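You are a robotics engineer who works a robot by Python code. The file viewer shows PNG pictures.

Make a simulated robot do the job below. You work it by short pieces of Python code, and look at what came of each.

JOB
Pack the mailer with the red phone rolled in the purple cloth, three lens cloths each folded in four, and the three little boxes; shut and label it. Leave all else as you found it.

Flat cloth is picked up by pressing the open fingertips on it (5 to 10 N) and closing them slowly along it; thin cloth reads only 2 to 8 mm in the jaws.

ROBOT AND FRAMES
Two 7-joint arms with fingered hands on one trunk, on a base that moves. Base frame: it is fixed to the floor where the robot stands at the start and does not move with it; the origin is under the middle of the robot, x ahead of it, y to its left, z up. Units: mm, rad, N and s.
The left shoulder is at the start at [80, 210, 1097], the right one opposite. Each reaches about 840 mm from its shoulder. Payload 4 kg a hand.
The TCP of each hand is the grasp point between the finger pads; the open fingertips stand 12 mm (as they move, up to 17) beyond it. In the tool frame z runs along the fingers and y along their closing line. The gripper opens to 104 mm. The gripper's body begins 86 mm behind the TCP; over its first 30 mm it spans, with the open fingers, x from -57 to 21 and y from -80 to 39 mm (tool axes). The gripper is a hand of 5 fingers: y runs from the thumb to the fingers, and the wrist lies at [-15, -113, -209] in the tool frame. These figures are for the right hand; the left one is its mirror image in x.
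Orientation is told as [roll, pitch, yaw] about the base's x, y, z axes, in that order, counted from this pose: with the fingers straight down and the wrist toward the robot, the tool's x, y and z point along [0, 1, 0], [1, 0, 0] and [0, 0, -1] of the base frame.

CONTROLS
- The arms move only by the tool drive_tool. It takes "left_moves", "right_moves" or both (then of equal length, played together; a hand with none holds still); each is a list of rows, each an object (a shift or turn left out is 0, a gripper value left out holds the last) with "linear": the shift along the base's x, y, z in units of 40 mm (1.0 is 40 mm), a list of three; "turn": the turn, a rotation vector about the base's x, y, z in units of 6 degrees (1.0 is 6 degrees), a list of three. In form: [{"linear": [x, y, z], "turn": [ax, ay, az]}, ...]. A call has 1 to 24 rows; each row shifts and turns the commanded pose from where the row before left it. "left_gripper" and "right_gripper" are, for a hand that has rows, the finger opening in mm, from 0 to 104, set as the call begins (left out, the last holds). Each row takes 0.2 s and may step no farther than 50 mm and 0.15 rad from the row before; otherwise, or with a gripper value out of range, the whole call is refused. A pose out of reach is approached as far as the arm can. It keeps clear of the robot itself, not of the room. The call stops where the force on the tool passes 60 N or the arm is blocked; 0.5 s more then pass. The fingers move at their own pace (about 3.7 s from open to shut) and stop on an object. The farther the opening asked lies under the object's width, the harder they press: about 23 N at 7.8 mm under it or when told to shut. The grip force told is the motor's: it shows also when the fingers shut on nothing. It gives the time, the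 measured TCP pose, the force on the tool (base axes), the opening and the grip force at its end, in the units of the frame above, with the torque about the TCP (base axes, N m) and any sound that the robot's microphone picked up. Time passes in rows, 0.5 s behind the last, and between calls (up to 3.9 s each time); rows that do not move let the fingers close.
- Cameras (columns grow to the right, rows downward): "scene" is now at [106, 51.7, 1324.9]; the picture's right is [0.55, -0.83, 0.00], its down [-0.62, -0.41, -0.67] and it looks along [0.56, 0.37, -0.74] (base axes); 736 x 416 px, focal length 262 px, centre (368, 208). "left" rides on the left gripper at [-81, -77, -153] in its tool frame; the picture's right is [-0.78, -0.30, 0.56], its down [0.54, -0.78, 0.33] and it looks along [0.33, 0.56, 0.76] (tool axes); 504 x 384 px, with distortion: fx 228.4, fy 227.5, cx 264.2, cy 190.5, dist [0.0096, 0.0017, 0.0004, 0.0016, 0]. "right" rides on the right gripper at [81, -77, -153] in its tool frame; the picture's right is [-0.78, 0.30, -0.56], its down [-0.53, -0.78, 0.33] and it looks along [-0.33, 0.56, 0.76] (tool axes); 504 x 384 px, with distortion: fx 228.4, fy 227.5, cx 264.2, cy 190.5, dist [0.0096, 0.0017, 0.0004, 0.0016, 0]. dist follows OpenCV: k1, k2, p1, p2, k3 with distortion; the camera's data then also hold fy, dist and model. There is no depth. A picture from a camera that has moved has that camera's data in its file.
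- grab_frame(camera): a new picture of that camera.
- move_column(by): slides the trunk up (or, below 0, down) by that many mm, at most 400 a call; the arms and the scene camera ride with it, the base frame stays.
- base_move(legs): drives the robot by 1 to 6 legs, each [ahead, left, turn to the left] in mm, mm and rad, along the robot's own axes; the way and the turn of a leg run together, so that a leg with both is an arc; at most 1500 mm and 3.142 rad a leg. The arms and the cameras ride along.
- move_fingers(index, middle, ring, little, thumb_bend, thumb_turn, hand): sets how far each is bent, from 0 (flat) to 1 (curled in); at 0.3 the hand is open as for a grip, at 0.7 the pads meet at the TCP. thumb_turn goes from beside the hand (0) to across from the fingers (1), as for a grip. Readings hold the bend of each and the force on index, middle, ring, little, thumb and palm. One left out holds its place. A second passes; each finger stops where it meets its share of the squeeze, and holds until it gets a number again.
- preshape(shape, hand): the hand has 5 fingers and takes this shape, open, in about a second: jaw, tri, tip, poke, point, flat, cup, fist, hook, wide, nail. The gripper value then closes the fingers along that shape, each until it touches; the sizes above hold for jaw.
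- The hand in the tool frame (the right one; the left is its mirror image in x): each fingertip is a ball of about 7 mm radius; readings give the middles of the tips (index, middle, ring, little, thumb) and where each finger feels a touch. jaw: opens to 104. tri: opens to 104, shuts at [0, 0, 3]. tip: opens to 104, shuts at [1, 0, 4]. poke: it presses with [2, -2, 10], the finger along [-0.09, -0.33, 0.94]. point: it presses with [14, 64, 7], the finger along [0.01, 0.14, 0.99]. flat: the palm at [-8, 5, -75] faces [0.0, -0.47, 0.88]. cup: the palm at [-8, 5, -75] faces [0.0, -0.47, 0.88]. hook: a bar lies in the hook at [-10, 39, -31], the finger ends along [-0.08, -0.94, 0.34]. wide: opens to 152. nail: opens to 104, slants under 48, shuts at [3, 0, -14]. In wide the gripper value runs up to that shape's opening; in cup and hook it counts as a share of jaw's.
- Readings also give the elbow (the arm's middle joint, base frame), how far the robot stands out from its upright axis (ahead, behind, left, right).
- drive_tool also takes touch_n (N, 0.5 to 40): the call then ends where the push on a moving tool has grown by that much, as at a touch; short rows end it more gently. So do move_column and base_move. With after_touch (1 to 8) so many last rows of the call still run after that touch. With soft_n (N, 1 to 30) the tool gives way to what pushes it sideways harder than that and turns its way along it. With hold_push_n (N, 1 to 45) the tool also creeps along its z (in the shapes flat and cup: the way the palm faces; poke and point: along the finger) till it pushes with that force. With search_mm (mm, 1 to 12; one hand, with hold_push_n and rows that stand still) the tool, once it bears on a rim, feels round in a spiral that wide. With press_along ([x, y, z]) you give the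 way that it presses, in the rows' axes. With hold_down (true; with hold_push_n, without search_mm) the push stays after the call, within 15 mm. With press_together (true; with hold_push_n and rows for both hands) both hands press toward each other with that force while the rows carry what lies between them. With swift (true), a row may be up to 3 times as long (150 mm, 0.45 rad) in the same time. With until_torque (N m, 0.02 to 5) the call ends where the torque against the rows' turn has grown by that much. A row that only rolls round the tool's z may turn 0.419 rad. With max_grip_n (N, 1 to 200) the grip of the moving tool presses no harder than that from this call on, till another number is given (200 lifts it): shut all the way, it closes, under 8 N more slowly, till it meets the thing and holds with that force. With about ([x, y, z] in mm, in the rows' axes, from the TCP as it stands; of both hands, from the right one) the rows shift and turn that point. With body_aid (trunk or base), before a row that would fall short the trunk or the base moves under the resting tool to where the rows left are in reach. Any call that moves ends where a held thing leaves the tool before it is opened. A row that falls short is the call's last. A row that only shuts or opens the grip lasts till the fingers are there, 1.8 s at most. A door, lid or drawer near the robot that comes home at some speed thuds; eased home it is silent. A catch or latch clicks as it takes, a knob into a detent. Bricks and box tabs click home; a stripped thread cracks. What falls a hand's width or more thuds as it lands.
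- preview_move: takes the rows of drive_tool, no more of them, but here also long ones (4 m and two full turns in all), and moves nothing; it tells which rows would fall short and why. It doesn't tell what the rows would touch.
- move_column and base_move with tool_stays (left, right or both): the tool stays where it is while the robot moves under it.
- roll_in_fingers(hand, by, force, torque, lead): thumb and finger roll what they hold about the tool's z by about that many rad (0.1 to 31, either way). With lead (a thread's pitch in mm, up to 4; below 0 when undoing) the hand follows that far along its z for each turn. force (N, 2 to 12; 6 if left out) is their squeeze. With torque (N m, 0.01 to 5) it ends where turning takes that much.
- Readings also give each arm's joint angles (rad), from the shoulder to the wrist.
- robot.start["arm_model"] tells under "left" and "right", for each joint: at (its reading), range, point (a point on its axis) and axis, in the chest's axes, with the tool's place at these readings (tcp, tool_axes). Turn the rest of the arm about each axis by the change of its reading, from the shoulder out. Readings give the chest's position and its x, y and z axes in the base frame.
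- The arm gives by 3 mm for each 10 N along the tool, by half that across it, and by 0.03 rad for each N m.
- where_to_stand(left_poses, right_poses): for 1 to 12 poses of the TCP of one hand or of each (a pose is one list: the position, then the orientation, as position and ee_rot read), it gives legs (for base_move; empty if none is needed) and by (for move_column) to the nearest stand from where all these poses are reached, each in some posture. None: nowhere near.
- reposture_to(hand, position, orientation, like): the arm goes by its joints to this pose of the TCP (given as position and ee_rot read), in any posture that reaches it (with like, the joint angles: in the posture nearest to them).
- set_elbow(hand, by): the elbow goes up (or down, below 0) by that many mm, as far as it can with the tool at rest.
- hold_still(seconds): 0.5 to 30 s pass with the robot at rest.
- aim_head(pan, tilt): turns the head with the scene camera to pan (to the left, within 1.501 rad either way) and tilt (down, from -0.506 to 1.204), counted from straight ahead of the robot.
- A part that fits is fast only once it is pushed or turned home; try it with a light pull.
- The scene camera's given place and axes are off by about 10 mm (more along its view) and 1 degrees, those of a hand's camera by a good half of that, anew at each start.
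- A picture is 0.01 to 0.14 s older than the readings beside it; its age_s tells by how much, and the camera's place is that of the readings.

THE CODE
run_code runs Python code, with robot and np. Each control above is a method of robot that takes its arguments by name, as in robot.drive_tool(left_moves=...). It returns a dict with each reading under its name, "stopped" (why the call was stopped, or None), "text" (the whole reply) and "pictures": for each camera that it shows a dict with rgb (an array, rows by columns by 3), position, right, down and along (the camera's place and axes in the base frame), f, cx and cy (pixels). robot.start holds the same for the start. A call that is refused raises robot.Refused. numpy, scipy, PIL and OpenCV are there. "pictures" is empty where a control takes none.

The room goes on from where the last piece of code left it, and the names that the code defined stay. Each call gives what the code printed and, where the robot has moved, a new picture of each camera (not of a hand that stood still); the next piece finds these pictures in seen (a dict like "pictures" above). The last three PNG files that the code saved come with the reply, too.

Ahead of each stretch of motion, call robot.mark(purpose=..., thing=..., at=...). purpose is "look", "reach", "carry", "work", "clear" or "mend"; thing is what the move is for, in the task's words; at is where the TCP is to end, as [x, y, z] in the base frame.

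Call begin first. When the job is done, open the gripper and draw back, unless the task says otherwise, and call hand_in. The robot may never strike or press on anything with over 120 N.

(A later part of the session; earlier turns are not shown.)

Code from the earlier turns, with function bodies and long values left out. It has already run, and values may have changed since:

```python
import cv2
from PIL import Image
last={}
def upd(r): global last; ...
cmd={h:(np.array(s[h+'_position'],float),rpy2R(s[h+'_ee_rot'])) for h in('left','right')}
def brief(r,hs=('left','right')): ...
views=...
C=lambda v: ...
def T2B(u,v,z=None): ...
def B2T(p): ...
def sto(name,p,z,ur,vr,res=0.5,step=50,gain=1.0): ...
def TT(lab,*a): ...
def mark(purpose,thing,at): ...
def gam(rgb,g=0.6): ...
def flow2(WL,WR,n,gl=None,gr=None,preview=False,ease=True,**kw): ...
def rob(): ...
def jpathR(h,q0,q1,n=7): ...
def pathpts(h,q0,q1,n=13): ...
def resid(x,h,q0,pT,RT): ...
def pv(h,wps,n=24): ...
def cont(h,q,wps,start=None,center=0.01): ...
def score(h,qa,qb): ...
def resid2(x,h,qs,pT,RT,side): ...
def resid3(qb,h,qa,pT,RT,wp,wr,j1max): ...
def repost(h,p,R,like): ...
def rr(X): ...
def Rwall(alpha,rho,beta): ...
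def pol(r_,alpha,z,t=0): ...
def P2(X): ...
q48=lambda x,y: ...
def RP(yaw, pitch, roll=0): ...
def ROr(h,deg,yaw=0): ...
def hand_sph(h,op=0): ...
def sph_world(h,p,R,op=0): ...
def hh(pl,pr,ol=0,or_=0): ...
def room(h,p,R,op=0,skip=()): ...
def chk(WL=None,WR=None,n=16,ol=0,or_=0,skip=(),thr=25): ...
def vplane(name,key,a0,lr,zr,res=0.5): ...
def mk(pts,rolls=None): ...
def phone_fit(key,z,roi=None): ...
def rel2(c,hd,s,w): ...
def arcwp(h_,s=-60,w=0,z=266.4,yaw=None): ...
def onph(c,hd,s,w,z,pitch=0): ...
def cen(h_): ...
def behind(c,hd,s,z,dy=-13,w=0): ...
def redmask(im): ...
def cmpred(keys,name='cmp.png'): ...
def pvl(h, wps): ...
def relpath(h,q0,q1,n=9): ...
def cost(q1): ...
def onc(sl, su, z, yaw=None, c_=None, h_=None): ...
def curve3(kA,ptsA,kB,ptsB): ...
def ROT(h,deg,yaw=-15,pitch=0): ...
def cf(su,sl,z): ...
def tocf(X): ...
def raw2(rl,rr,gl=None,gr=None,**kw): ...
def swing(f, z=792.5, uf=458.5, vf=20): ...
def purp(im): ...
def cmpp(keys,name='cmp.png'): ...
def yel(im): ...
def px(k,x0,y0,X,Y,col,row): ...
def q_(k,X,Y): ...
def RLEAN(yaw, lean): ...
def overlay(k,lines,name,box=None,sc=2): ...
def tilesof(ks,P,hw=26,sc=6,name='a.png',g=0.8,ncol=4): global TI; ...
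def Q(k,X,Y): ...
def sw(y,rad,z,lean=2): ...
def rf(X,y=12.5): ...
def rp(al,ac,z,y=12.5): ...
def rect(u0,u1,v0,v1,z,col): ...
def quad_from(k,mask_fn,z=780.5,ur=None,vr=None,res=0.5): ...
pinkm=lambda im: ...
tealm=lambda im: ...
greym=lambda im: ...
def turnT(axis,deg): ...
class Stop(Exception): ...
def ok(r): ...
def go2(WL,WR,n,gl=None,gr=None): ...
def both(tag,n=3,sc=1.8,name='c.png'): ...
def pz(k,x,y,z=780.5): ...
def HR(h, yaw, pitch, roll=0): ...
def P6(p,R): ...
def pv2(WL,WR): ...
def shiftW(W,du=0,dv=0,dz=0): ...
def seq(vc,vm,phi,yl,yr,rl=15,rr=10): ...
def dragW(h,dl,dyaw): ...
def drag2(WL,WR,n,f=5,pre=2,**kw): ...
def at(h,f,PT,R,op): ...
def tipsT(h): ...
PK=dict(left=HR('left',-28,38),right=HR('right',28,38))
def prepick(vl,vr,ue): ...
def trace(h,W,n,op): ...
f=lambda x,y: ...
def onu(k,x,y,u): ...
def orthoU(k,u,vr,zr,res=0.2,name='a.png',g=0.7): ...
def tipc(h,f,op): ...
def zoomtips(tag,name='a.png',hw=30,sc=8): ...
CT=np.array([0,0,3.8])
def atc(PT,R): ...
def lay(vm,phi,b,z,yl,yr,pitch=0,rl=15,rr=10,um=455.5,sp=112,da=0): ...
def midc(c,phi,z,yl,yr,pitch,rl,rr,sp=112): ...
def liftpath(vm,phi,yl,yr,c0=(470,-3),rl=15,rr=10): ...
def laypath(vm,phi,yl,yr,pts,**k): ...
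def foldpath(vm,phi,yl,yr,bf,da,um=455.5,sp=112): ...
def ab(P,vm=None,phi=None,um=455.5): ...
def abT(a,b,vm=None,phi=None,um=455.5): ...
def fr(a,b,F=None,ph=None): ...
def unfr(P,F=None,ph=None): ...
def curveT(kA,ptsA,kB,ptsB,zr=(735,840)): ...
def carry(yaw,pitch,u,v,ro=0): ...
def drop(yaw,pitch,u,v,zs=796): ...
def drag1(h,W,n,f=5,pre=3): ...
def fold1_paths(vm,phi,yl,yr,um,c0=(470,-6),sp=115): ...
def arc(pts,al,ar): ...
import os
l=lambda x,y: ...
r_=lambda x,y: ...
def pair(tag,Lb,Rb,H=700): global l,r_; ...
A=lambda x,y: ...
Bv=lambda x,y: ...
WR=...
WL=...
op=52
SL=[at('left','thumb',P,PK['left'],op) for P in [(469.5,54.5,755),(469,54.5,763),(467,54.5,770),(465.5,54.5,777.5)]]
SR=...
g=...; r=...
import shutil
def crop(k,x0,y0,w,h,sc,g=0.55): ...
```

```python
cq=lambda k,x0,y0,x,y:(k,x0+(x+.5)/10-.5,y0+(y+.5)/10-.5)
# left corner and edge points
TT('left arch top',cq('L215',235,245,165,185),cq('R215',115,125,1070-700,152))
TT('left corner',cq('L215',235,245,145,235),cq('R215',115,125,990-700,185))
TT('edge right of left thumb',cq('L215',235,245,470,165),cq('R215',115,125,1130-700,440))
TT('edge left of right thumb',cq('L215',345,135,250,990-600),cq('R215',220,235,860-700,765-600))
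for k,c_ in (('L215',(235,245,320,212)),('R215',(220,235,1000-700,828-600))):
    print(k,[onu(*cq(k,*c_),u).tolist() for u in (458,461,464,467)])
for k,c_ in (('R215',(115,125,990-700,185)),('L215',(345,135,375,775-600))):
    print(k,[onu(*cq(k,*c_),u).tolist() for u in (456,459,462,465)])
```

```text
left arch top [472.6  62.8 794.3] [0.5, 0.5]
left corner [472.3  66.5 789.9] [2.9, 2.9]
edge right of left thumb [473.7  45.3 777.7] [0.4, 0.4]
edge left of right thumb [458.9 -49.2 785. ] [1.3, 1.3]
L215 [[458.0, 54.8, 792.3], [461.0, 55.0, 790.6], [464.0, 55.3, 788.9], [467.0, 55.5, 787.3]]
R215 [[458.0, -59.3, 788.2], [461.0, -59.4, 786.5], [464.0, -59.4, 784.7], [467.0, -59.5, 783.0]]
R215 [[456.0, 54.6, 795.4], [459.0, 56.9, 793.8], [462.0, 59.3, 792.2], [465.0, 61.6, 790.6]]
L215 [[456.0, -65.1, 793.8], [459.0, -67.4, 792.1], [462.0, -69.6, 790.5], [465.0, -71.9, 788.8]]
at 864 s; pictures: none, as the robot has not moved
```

```python
CL=[at('left','thumb',(465.5,55,780.5),PK['left'],0)]; CR=[at('right','thumb',(465,-61.5,781),PK['right'],0)]
mark('work','grey lens cloth',T2B(500,-2,868))
r=ok(flow2(CL,CR,11,gl=0,gr=0,ease=False,max_grip_n=12))
print([tipsT(h) for h in cmd])
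both(216); zoomtips(216)
```

```text
t 867.0 stopped: None
left pos [461.1, 104.3, 787.4] rot [0.002, -0.66, -0.38] F [0.8, -0.4, 1.9] T [-0.01, 0.04, -0.05] open 0.0 grip 12.2 ff [0.0, 0.0, 0.0, 0.0, 0.1, 0.1] elb [77.0, 300.0, 1096.0]
right pos [472.0, -7.6, 786.8] rot [0.002, -0.66, 0.6] F [0.1, 0.9, 2.1] T [-0.28, 0.17, 0.15] open 0.0 grip 12.0 ff [0.0, 0.0, 0.0, 0.1, 0.1, 0.0] elb [166.0, -277.0, 1116.0]
  > left joints allow a turn about the tool's z of: [1.396, -0.524]
  > right joints allow a turn about the tool's z of: [1.571, -1.571]
   left T: [469.8  53.1 787.4] q [-0.126, -0.588, -0.344, 1.26, -0.044, 0.597, -0.168]
   right T: [468.3 -59.3 786.8] q [-0.709, -0.688, 0.024, 1.302, 0.295, 0.703, -0.159]
[(array([473. ,  48. , 786.2]), array([464.9,  54.4, 778.9])), (array([474.3, -53.2, 786.2]), array([465. , -60.1, 778.4]))]
at 867 s; pictures: scene, right, left, c.png, a.png
```

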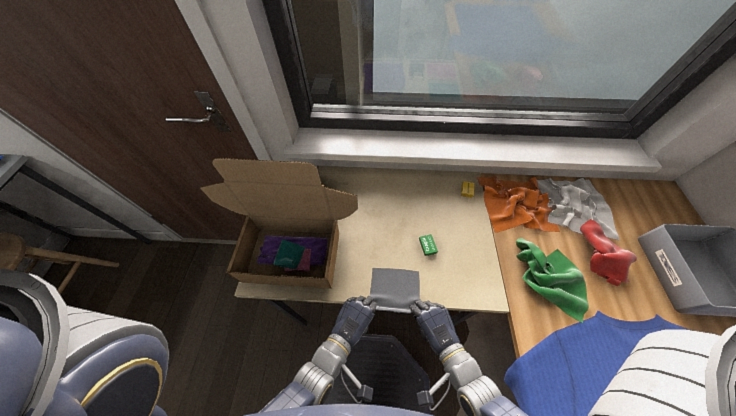

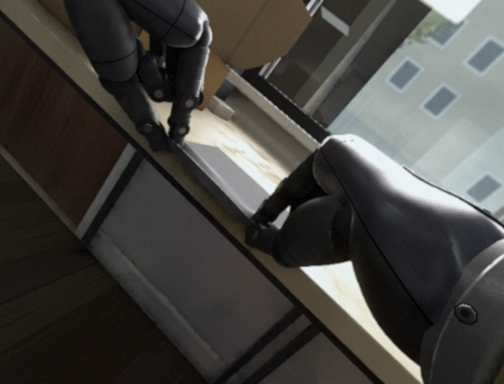

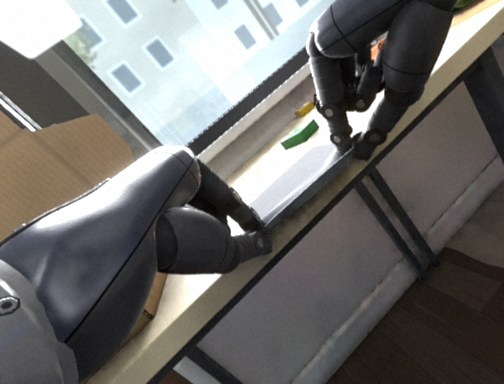

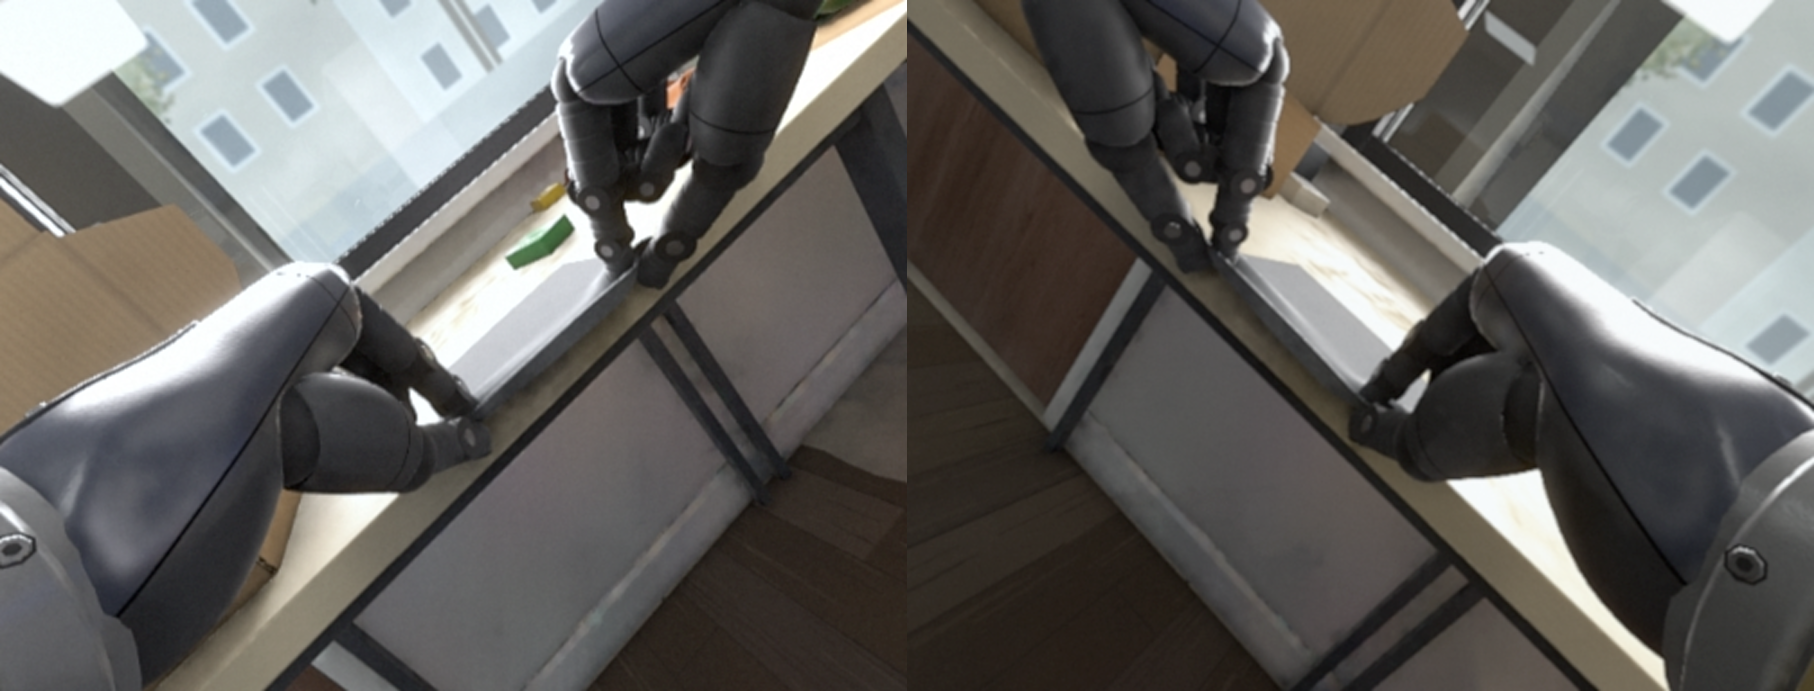

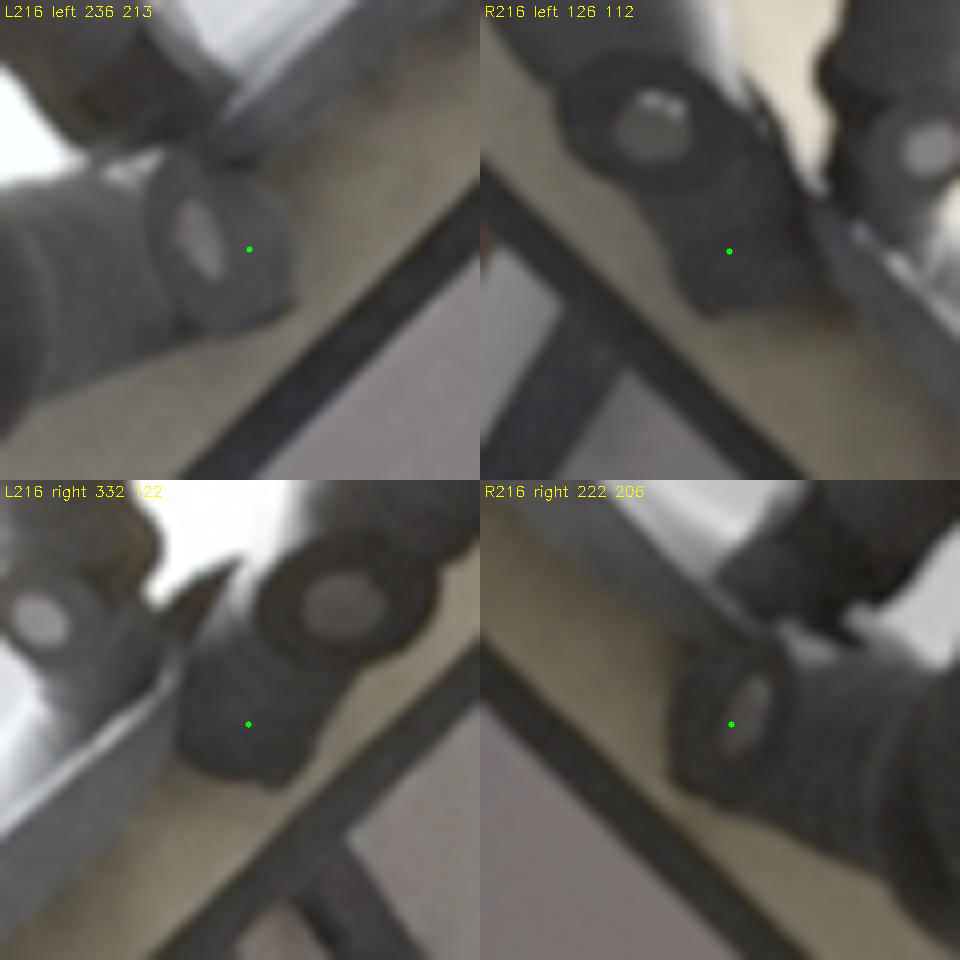

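```python
sto('b.png',C('S216'),780.5,(430,640),(-110,110),0.3,20)
VM,PHI,YL,YR,UM,SP=40,84,21,90,446,109
W,D=fold1_paths(VM,PHI,YL,YR,UM,c0=(470,-3),sp=SP)
print([l[:200] for l in pv2([w[0] for w in W+D],[w[1] for w in W+D]).split('\n') if 'fingertips' not in l])
chk([w[0] for w in W+D],[w[1] for w in W+D],24)
r=ok(flow2([w[0] for w in W[:2]],[w[1] for w in W[:2]],9))
both(217); zoomtips(217)
```

```text
['every row is in reach']
hand-hand min (42, 7, 7) row 14 | tcp dist [114, 111, 110, 110, 111, 113, 112, 107, 109, 112, 111, 111, 111]
   left {'table': ((2, 1), 0)}
   right {'table': ((2, 1), 0)}
t 869.7 stopped: None
left pos [492.1, 108.7, 870.9] rot [-0.138, -0.257, -0.168] F [-0.4, -0.2, 1.0] T [-0.09, -0.04, 0.02] open 0.0 grip 12.1 ff [0.0, 0.1, 0.1, 0.0, 0.1, 0.1] elb [54.0, 225.0, 1125.0]
right pos [512.9, 0.7, 869.3] rot [0.094, -0.26, 0.714] F [1.4, 0.2, 0.7] T [-0.25, 0.19, 0.17] open 0.0 grip 12.2 ff [0.0, 0.0, 0.1, 0.0, 0.1, 0.0] elb [211.0, -333.0, 1138.0]
  > left joints allow a turn about the tool's z of: [2.793, 0.0]
  > right joints allow a turn about the tool's z of: [0.873, -0.524]
   left T: [501.1  54.  870.9] q [0.246, -0.74, -0.532, 1.868, -0.061, -0.33, -0.201]
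   right T: [509.9 -55.6 869.3] q [-1.059, -0.796, 0.396, 1.915, 0.422, -0.267, -0.026]
at 870 s; pictures: scene, right, left, b.png, c.png, a.png
```

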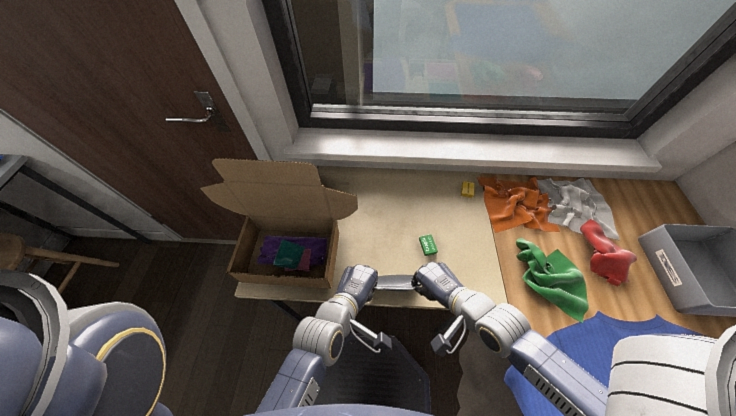

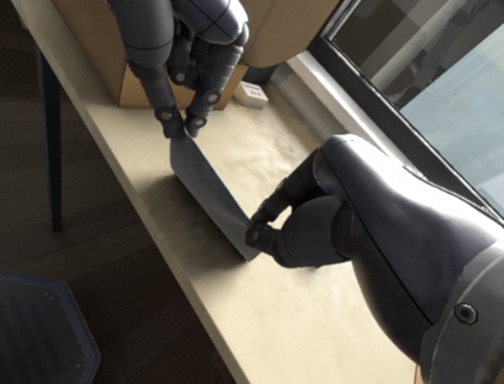

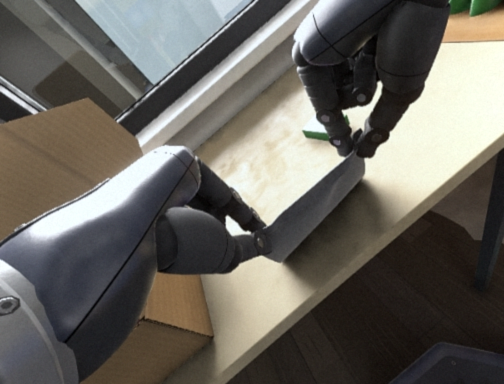

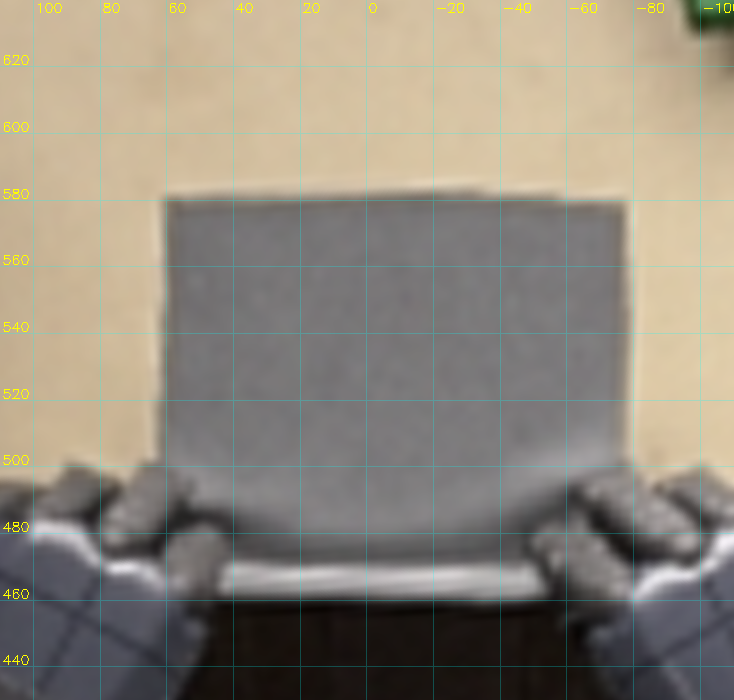

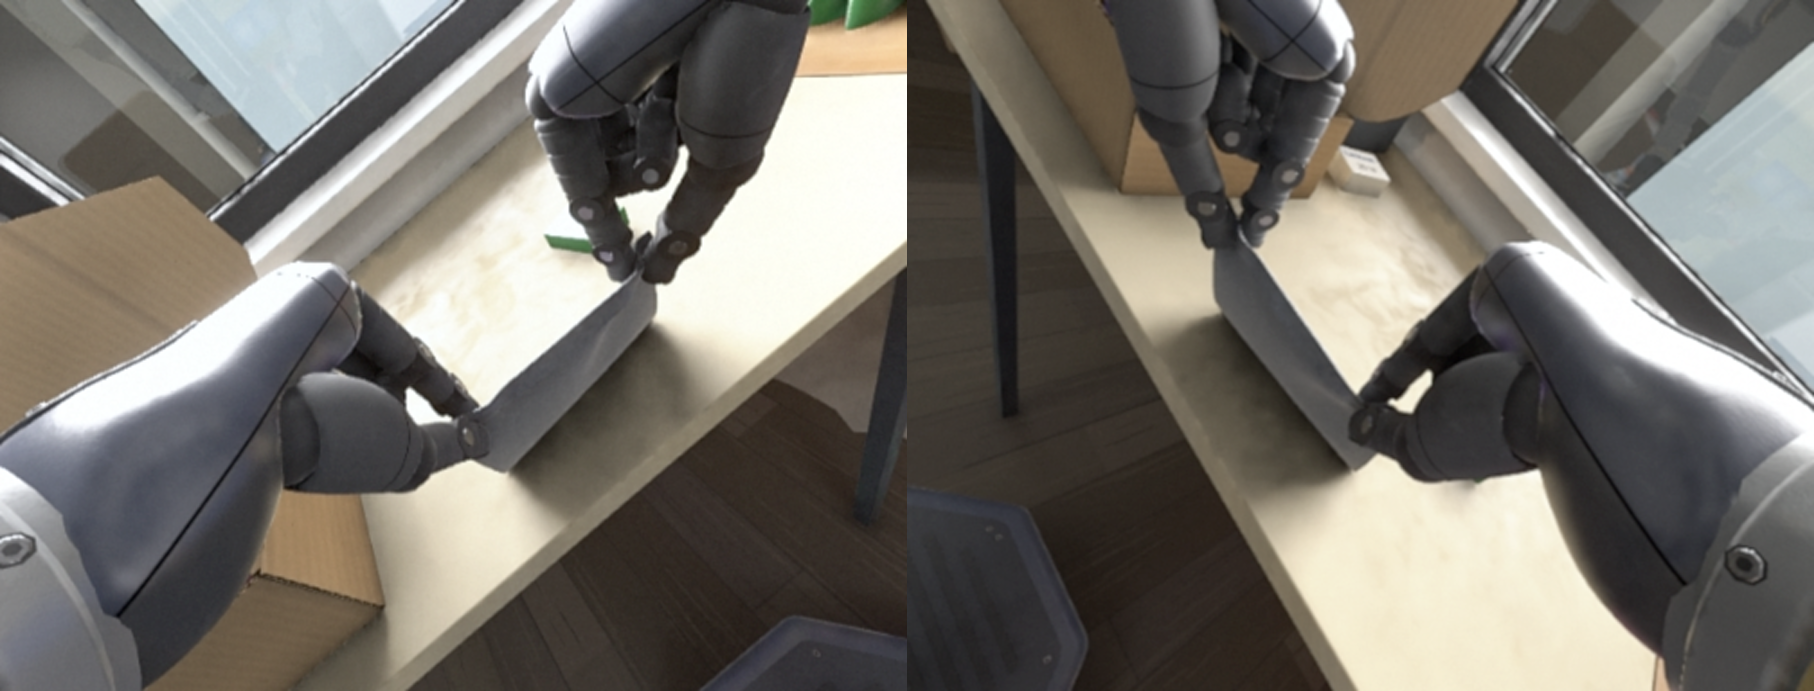

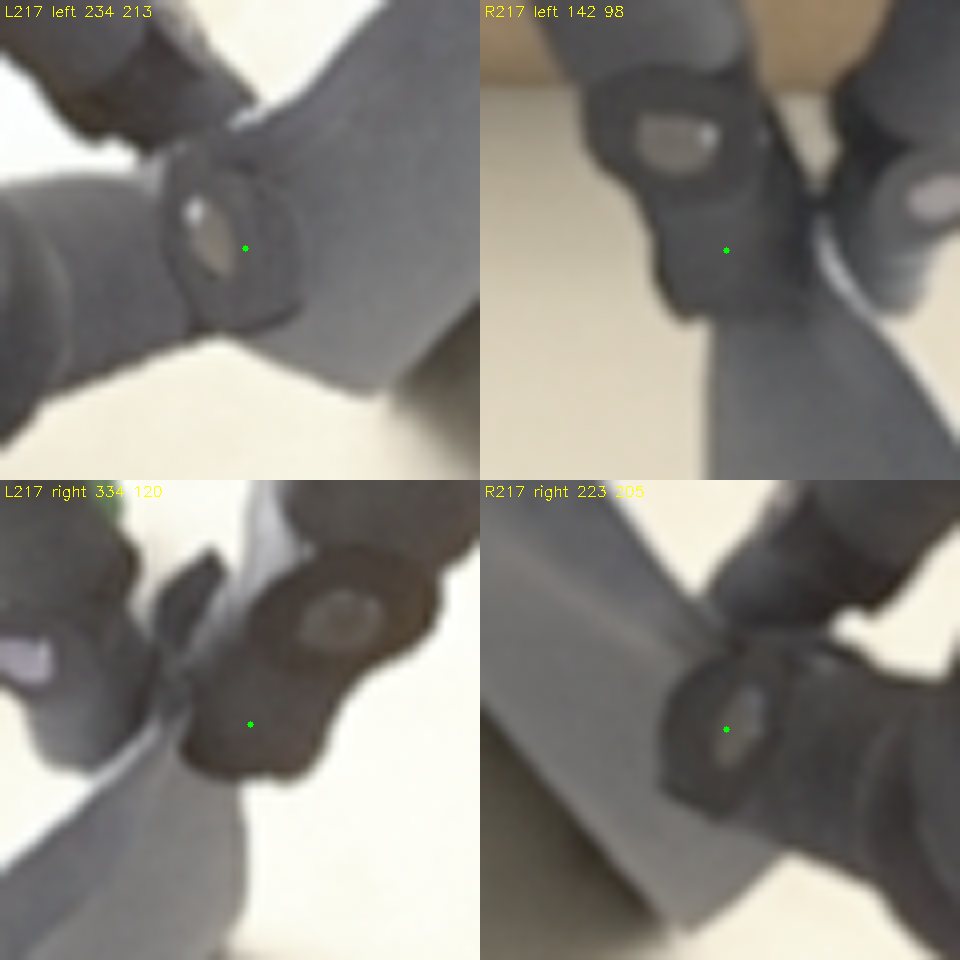

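```python
WL=[w[0] for w in W[2:]]; WR=[w[1] for w in W[2:]]; a2=[w[0] for w in D]; b2=[w[1] for w in D]
chk(WL+a2,WR+b2,24); g=flow2(WL+a2,WR+b2,24,preview=True)
if g:
    r=ok(flow2(WL,WR,11)); both(218,name='b.png')
    if not r['stopped'] and min(last['left_grip_force'],last['right_grip_force'])>6 and flow2(a2,b2,11,preview=True): r=ok(flow2(a2,b2,11))
    both(219); sto('a.png',C('L219'),780.5,(420,640),(-110,110),0.3,20)
```

```text
hand-hand min (39, 25, 25) row 0 | tcp dist [111, 112, 115, 116, 116, 113, 110, 110, 113, 111, 111, 111, 111]
   left {}
   right {}
max step 24 mm 0.066 rad: every row is in reach
t 876.1 stopped: None
left pos [455.2, 148.1, 923.7] rot [-0.297, 0.007, 0.583] F [1.1, -0.3, 0.3] T [0.12, -0.07, -0.02] open 0.0 grip 12.5 ff [0.0, 0.1, 0.0, 0.0, 0.0, 0.1] elb [42.0, 266.0, 1128.0]
right pos [564.5, 148.5, 922.3] rot [0.175, 0.003, 1.679] F [-0.8, 0.3, -0.4] T [-0.03, 0.07, 0.1] open 0.0 grip 12.1 ff [0.0, 0.0, 0.1, 0.1, 0.1, 0.0] elb [368.0, -87.0, 1043.0]
  > left joints allow a turn about the tool's z of: [1.745, -0.349]
  > right joints allow a turn about the tool's z of: [2.793, -2.443]
   left T: [468.7  97.3 923.7] q [0.063, -0.763, -0.716, 2.1, -0.96, -0.953, 1.288]
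   right T: [577.4  85.7 922.3] q [-0.433, 0.311, 0.082, 1.477, 0.634, -1.662, -1.052]
max step 17 mm 0.023 rad: every row is in reach
t 878.7 stopped: None
left pos [454.4, 26.7, 817.9] rot [-0.312, -0.094, 0.443] F [0.2, 1.0, 1.2] T [-0.04, -0.08, -0.22] open 0.0 grip 12.5 ff [0.1, 0.1, 0.1, 0.1, 0.0, 0.1] elb [98.0, 247.0, 1085.0]
right pos [564.8, 26.8, 816.8] rot [0.171, -0.103, 1.665] F [-3.1, -0.5, 0.5] T [-0.09, -0.13, 0.03] open 0.0 grip 12.4 ff [0.0, 0.0, 0.0, 0.1, 0.0, 0.0] elb [328.0, -116.0, 1035.0]
  > left joints allow a turn about the tool's z of: [1.571, -0.175]
  > right joints allow a turn about the tool's z of: [3.316, -1.92]
   left T: [454.6 -23.3 817.9] q [0.257, -0.553, -1.08, 1.468, -1.349, -0.873, 1.803]
   right T: [564.3 -35.3 816.8] q [-0.164, 0.141, 0.234, 1.278, 0.705, -1.621, -1.606]
at 879 s; pictures: scene, right, left, b.png, c.png, a.png
```

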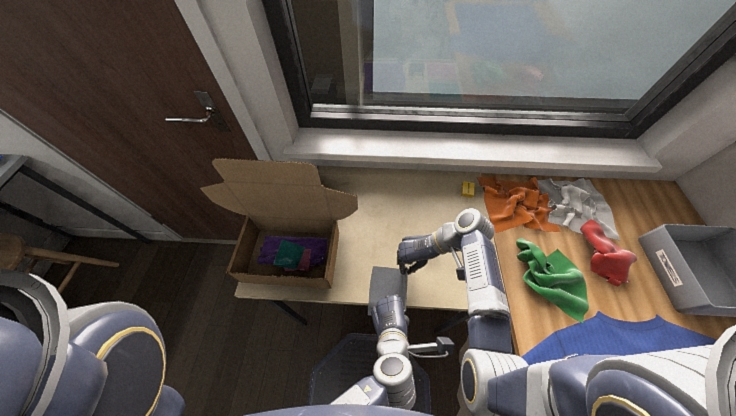

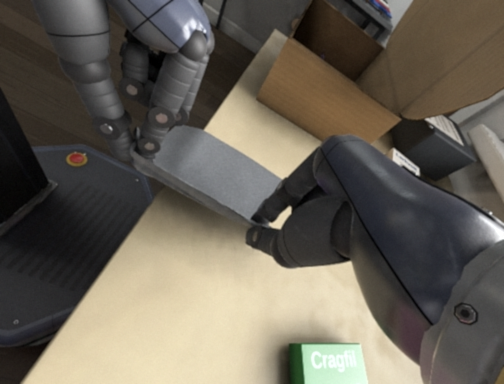

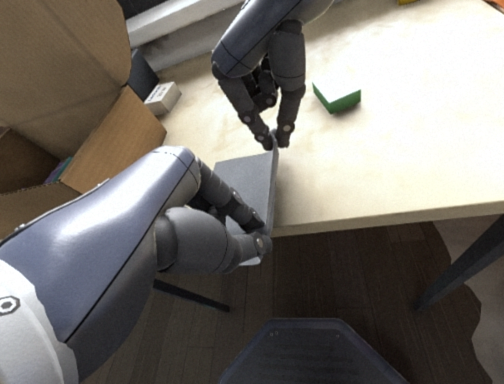

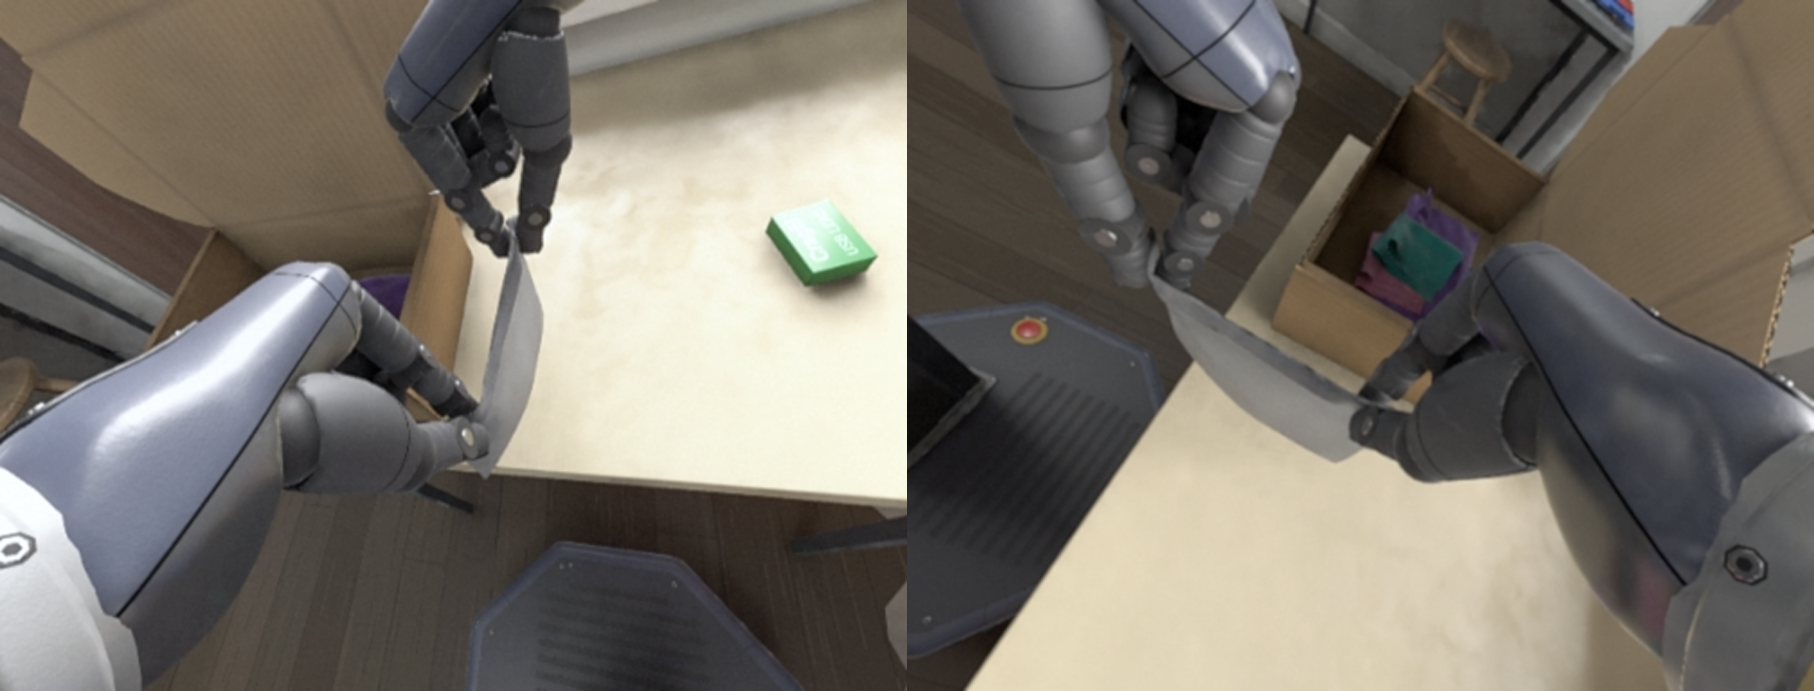

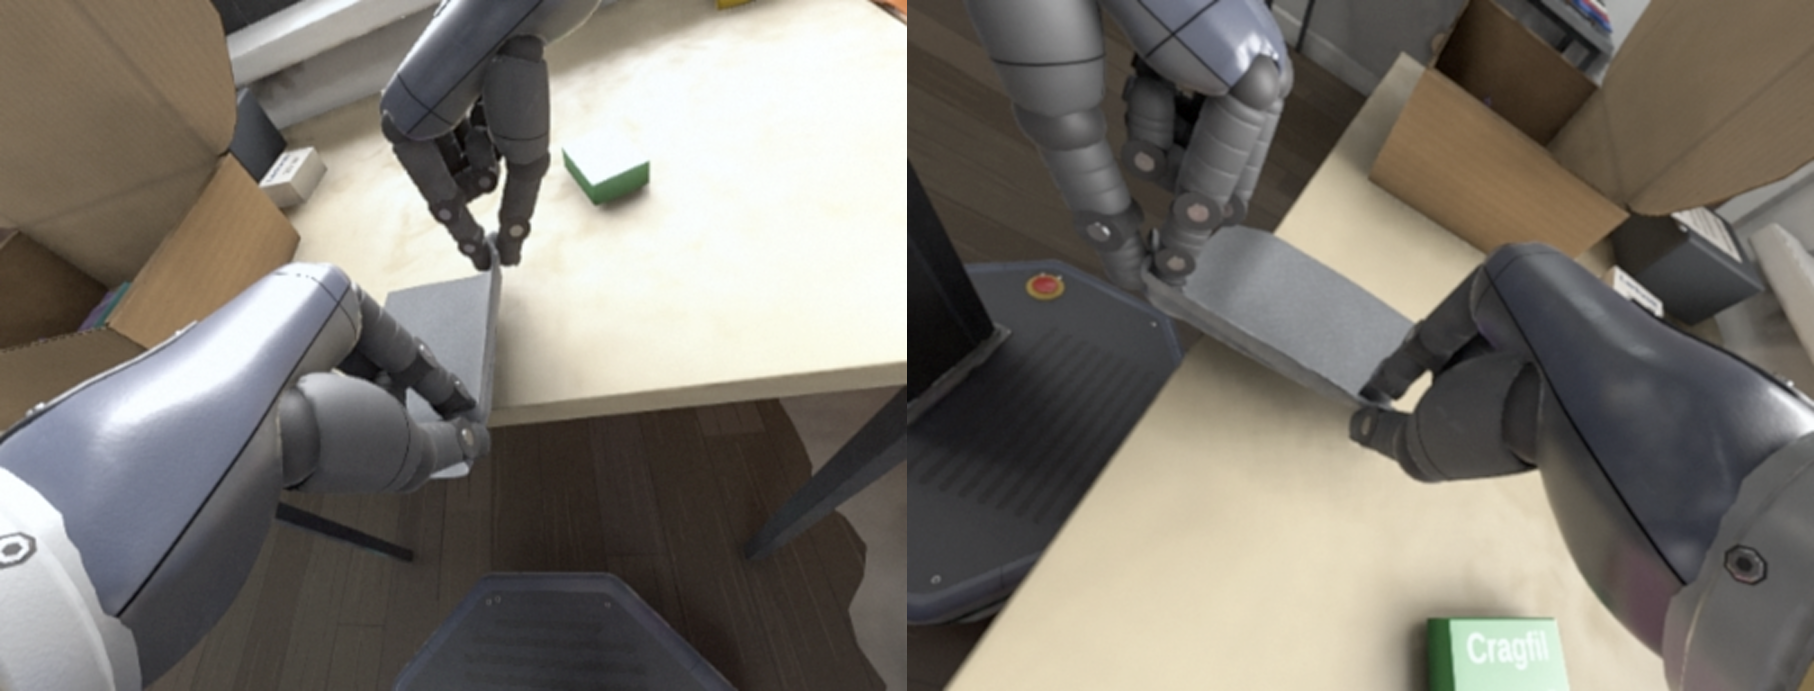

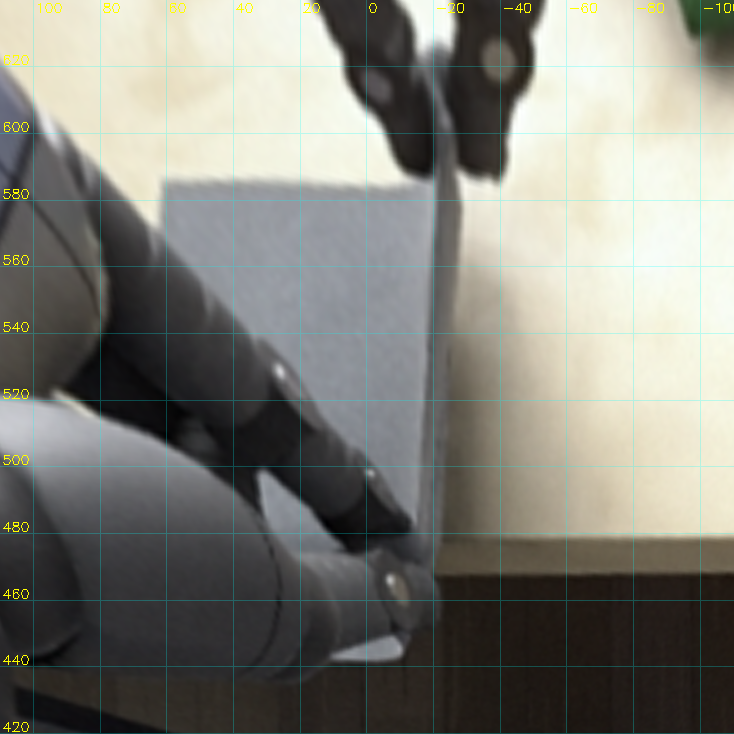

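```python
sto('a.png',C('R219'),780.5,(420,640),(-110,110),0.3,20); sto('b.png',C('S219'),780.5,(420,640),(-110,110),0.3,20)
im=np.hstack([np.array(Image.open('a.png')),np.array(Image.open('b.png'))]); Image.fromarray(im).save('o3.png'); os.remove('a.png'); os.remove('b.png')
print(pz('L219',*f(387,293)),pz('R219',*f(1272-907,233)),pz('R219',*f(1412-907,323)))
print([tipsT(h) for h in cmd])
Image.fromarray(np.hstack([cv2.resize(gam(views[k][1]['rgb'],0.8),None,fx=1.8,fy=1.8,interpolation=cv2.INTER_CUBIC) for k in('L179','R179')])).save('z.png')
```

```text
[584.9  61.8 780.5] [478.3  66.8 780.5] [583.5  58.4 780.5]
[(array([460.1, -24. , 813.8]), array([447.9, -25.9, 813.1])), (array([560.9, -28.7, 812.5]), array([562.5, -42.5, 811.7]))]
at 879 s; pictures: o3.png, z.png
```

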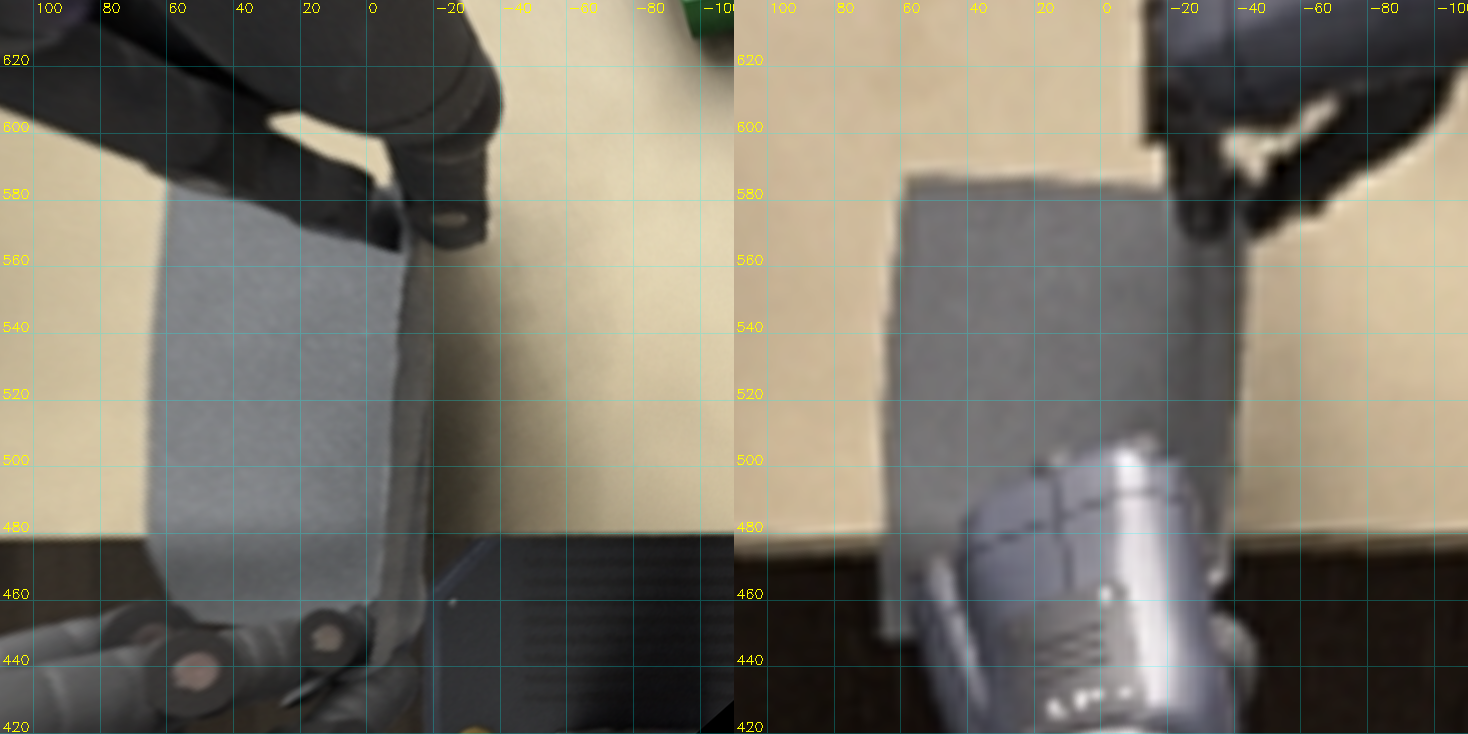

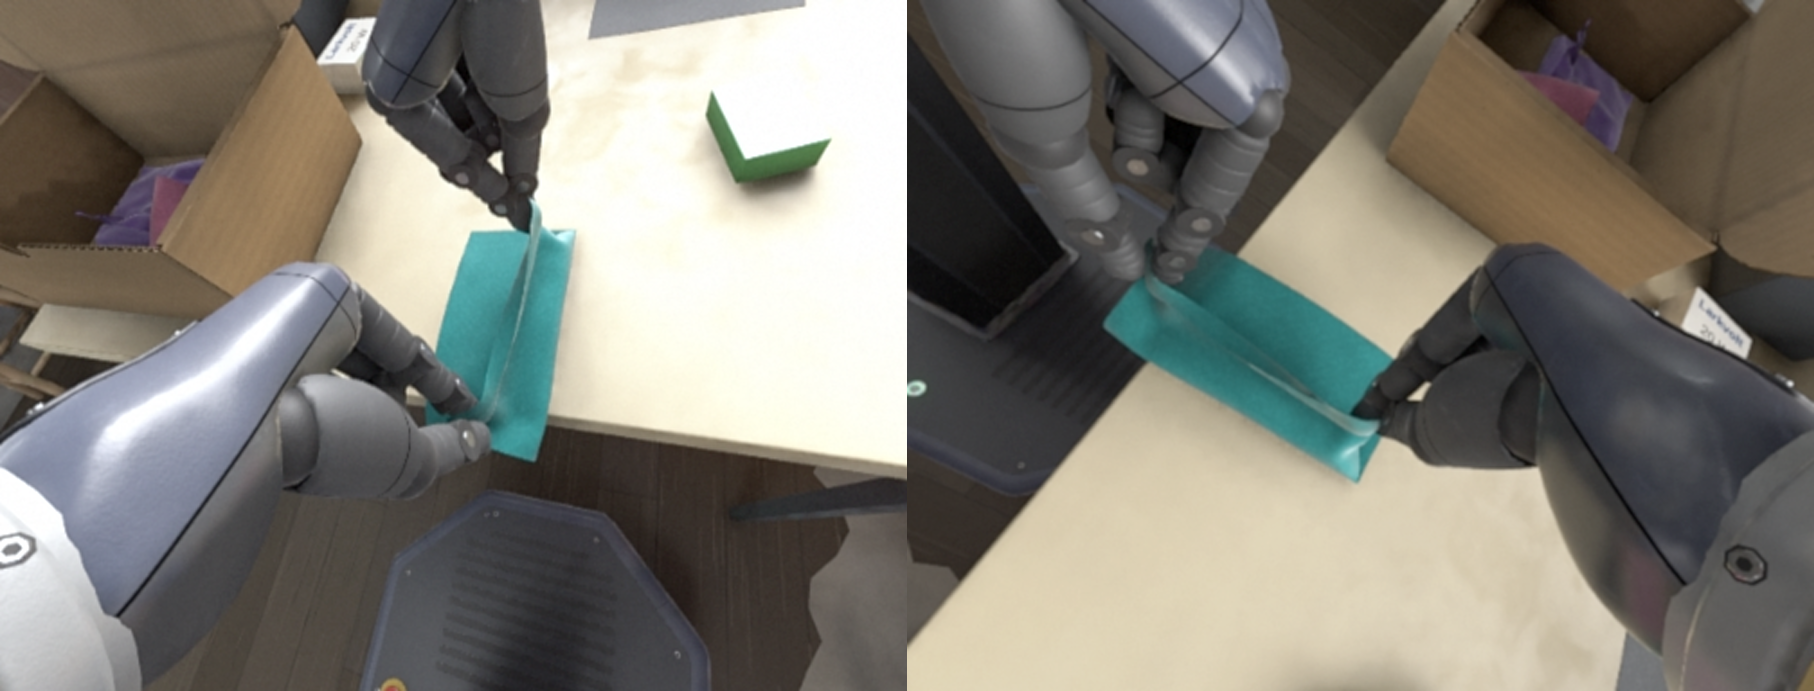

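```python
F0=np.array([444.,1.5]); PH=86.7
cl=unfr(B2T(cmd['left'][0]+cmd['left'][1]@CT)); cr=unfr(B2T(cmd['right'][0]+cmd['right'][1]@CT)); print(cl,cr)
WL,WR=arc([((-5,824,23,1),(-5,826,90,-2)),((21,809,32,-8),(23,810,92,-16))],cl[0]+1,cr[0]+1)
chk(WL,WR,8); g=flow2(WL,WR,9,preview=True)
if g:
    mark('work','grey lens cloth',T2B(510,20,808))
    r=ok(flow2(WL,WR,9)); both(220)
    sto('a.png',C('L220'),783,(430,630),(-60,100),0.25,20); sto('b.png',C('R220'),783,(430,630),(-60,100),0.25,20)
    im=np.hstack([np.array(Image.open('a.png')),np.array(Image.open('b.png'))]); Image.fromarray(im).save('o3.png'); os.remove('a.png'); os.remove('b.png')
```

```text
[ 12.3 -24.1] [121.2 -29.2]
hand-hand min (36, 25, 25) row 8 | tcp dist [111, 110, 110, 110, 110]
   left {'table': ((24, 1), 8)}
   right {'table': ((19, 1), 8)}
max step 11 mm 0.051 rad: every row is in reach
t 881.0 stopped: None
left pos [453.7, 72.5, 812.1] rot [-0.311, 0.138, 0.63] F [0.7, 0.4, 1.6] T [0.03, -0.01, -0.03] open 0.0 grip 11.8 ff [0.1, 0.1, 0.1, 0.0, 0.0, 0.1] elb [86.0, 233.0, 1096.0]
right pos [562.7, 81.0, 811.0] rot [0.185, 0.274, 1.766] F [0.7, -0.6, -0.7] T [0.03, 0.33, 0.19] open 0.0 grip 11.9 ff [0.0, 0.0, 0.0, 0.0, 0.0, 0.0] elb [357.0, -98.0, 1040.0]
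  > left joints allow a turn about the tool's z of: [1.571, -0.175]
  > right joints allow a turn about the tool's z of: [3.491, -1.396]
   left T: [458.9  22.3 812.1] q [0.298, -0.609, -0.909, 1.625, -0.998, -0.871, 1.571]
   right T: [568.2  18.8 811. ] q [-0.386, 0.257, 0.03, 1.241, 0.396, -1.543, -1.23]
at 881 s; pictures: scene, right, left, c.png, o3.png
```

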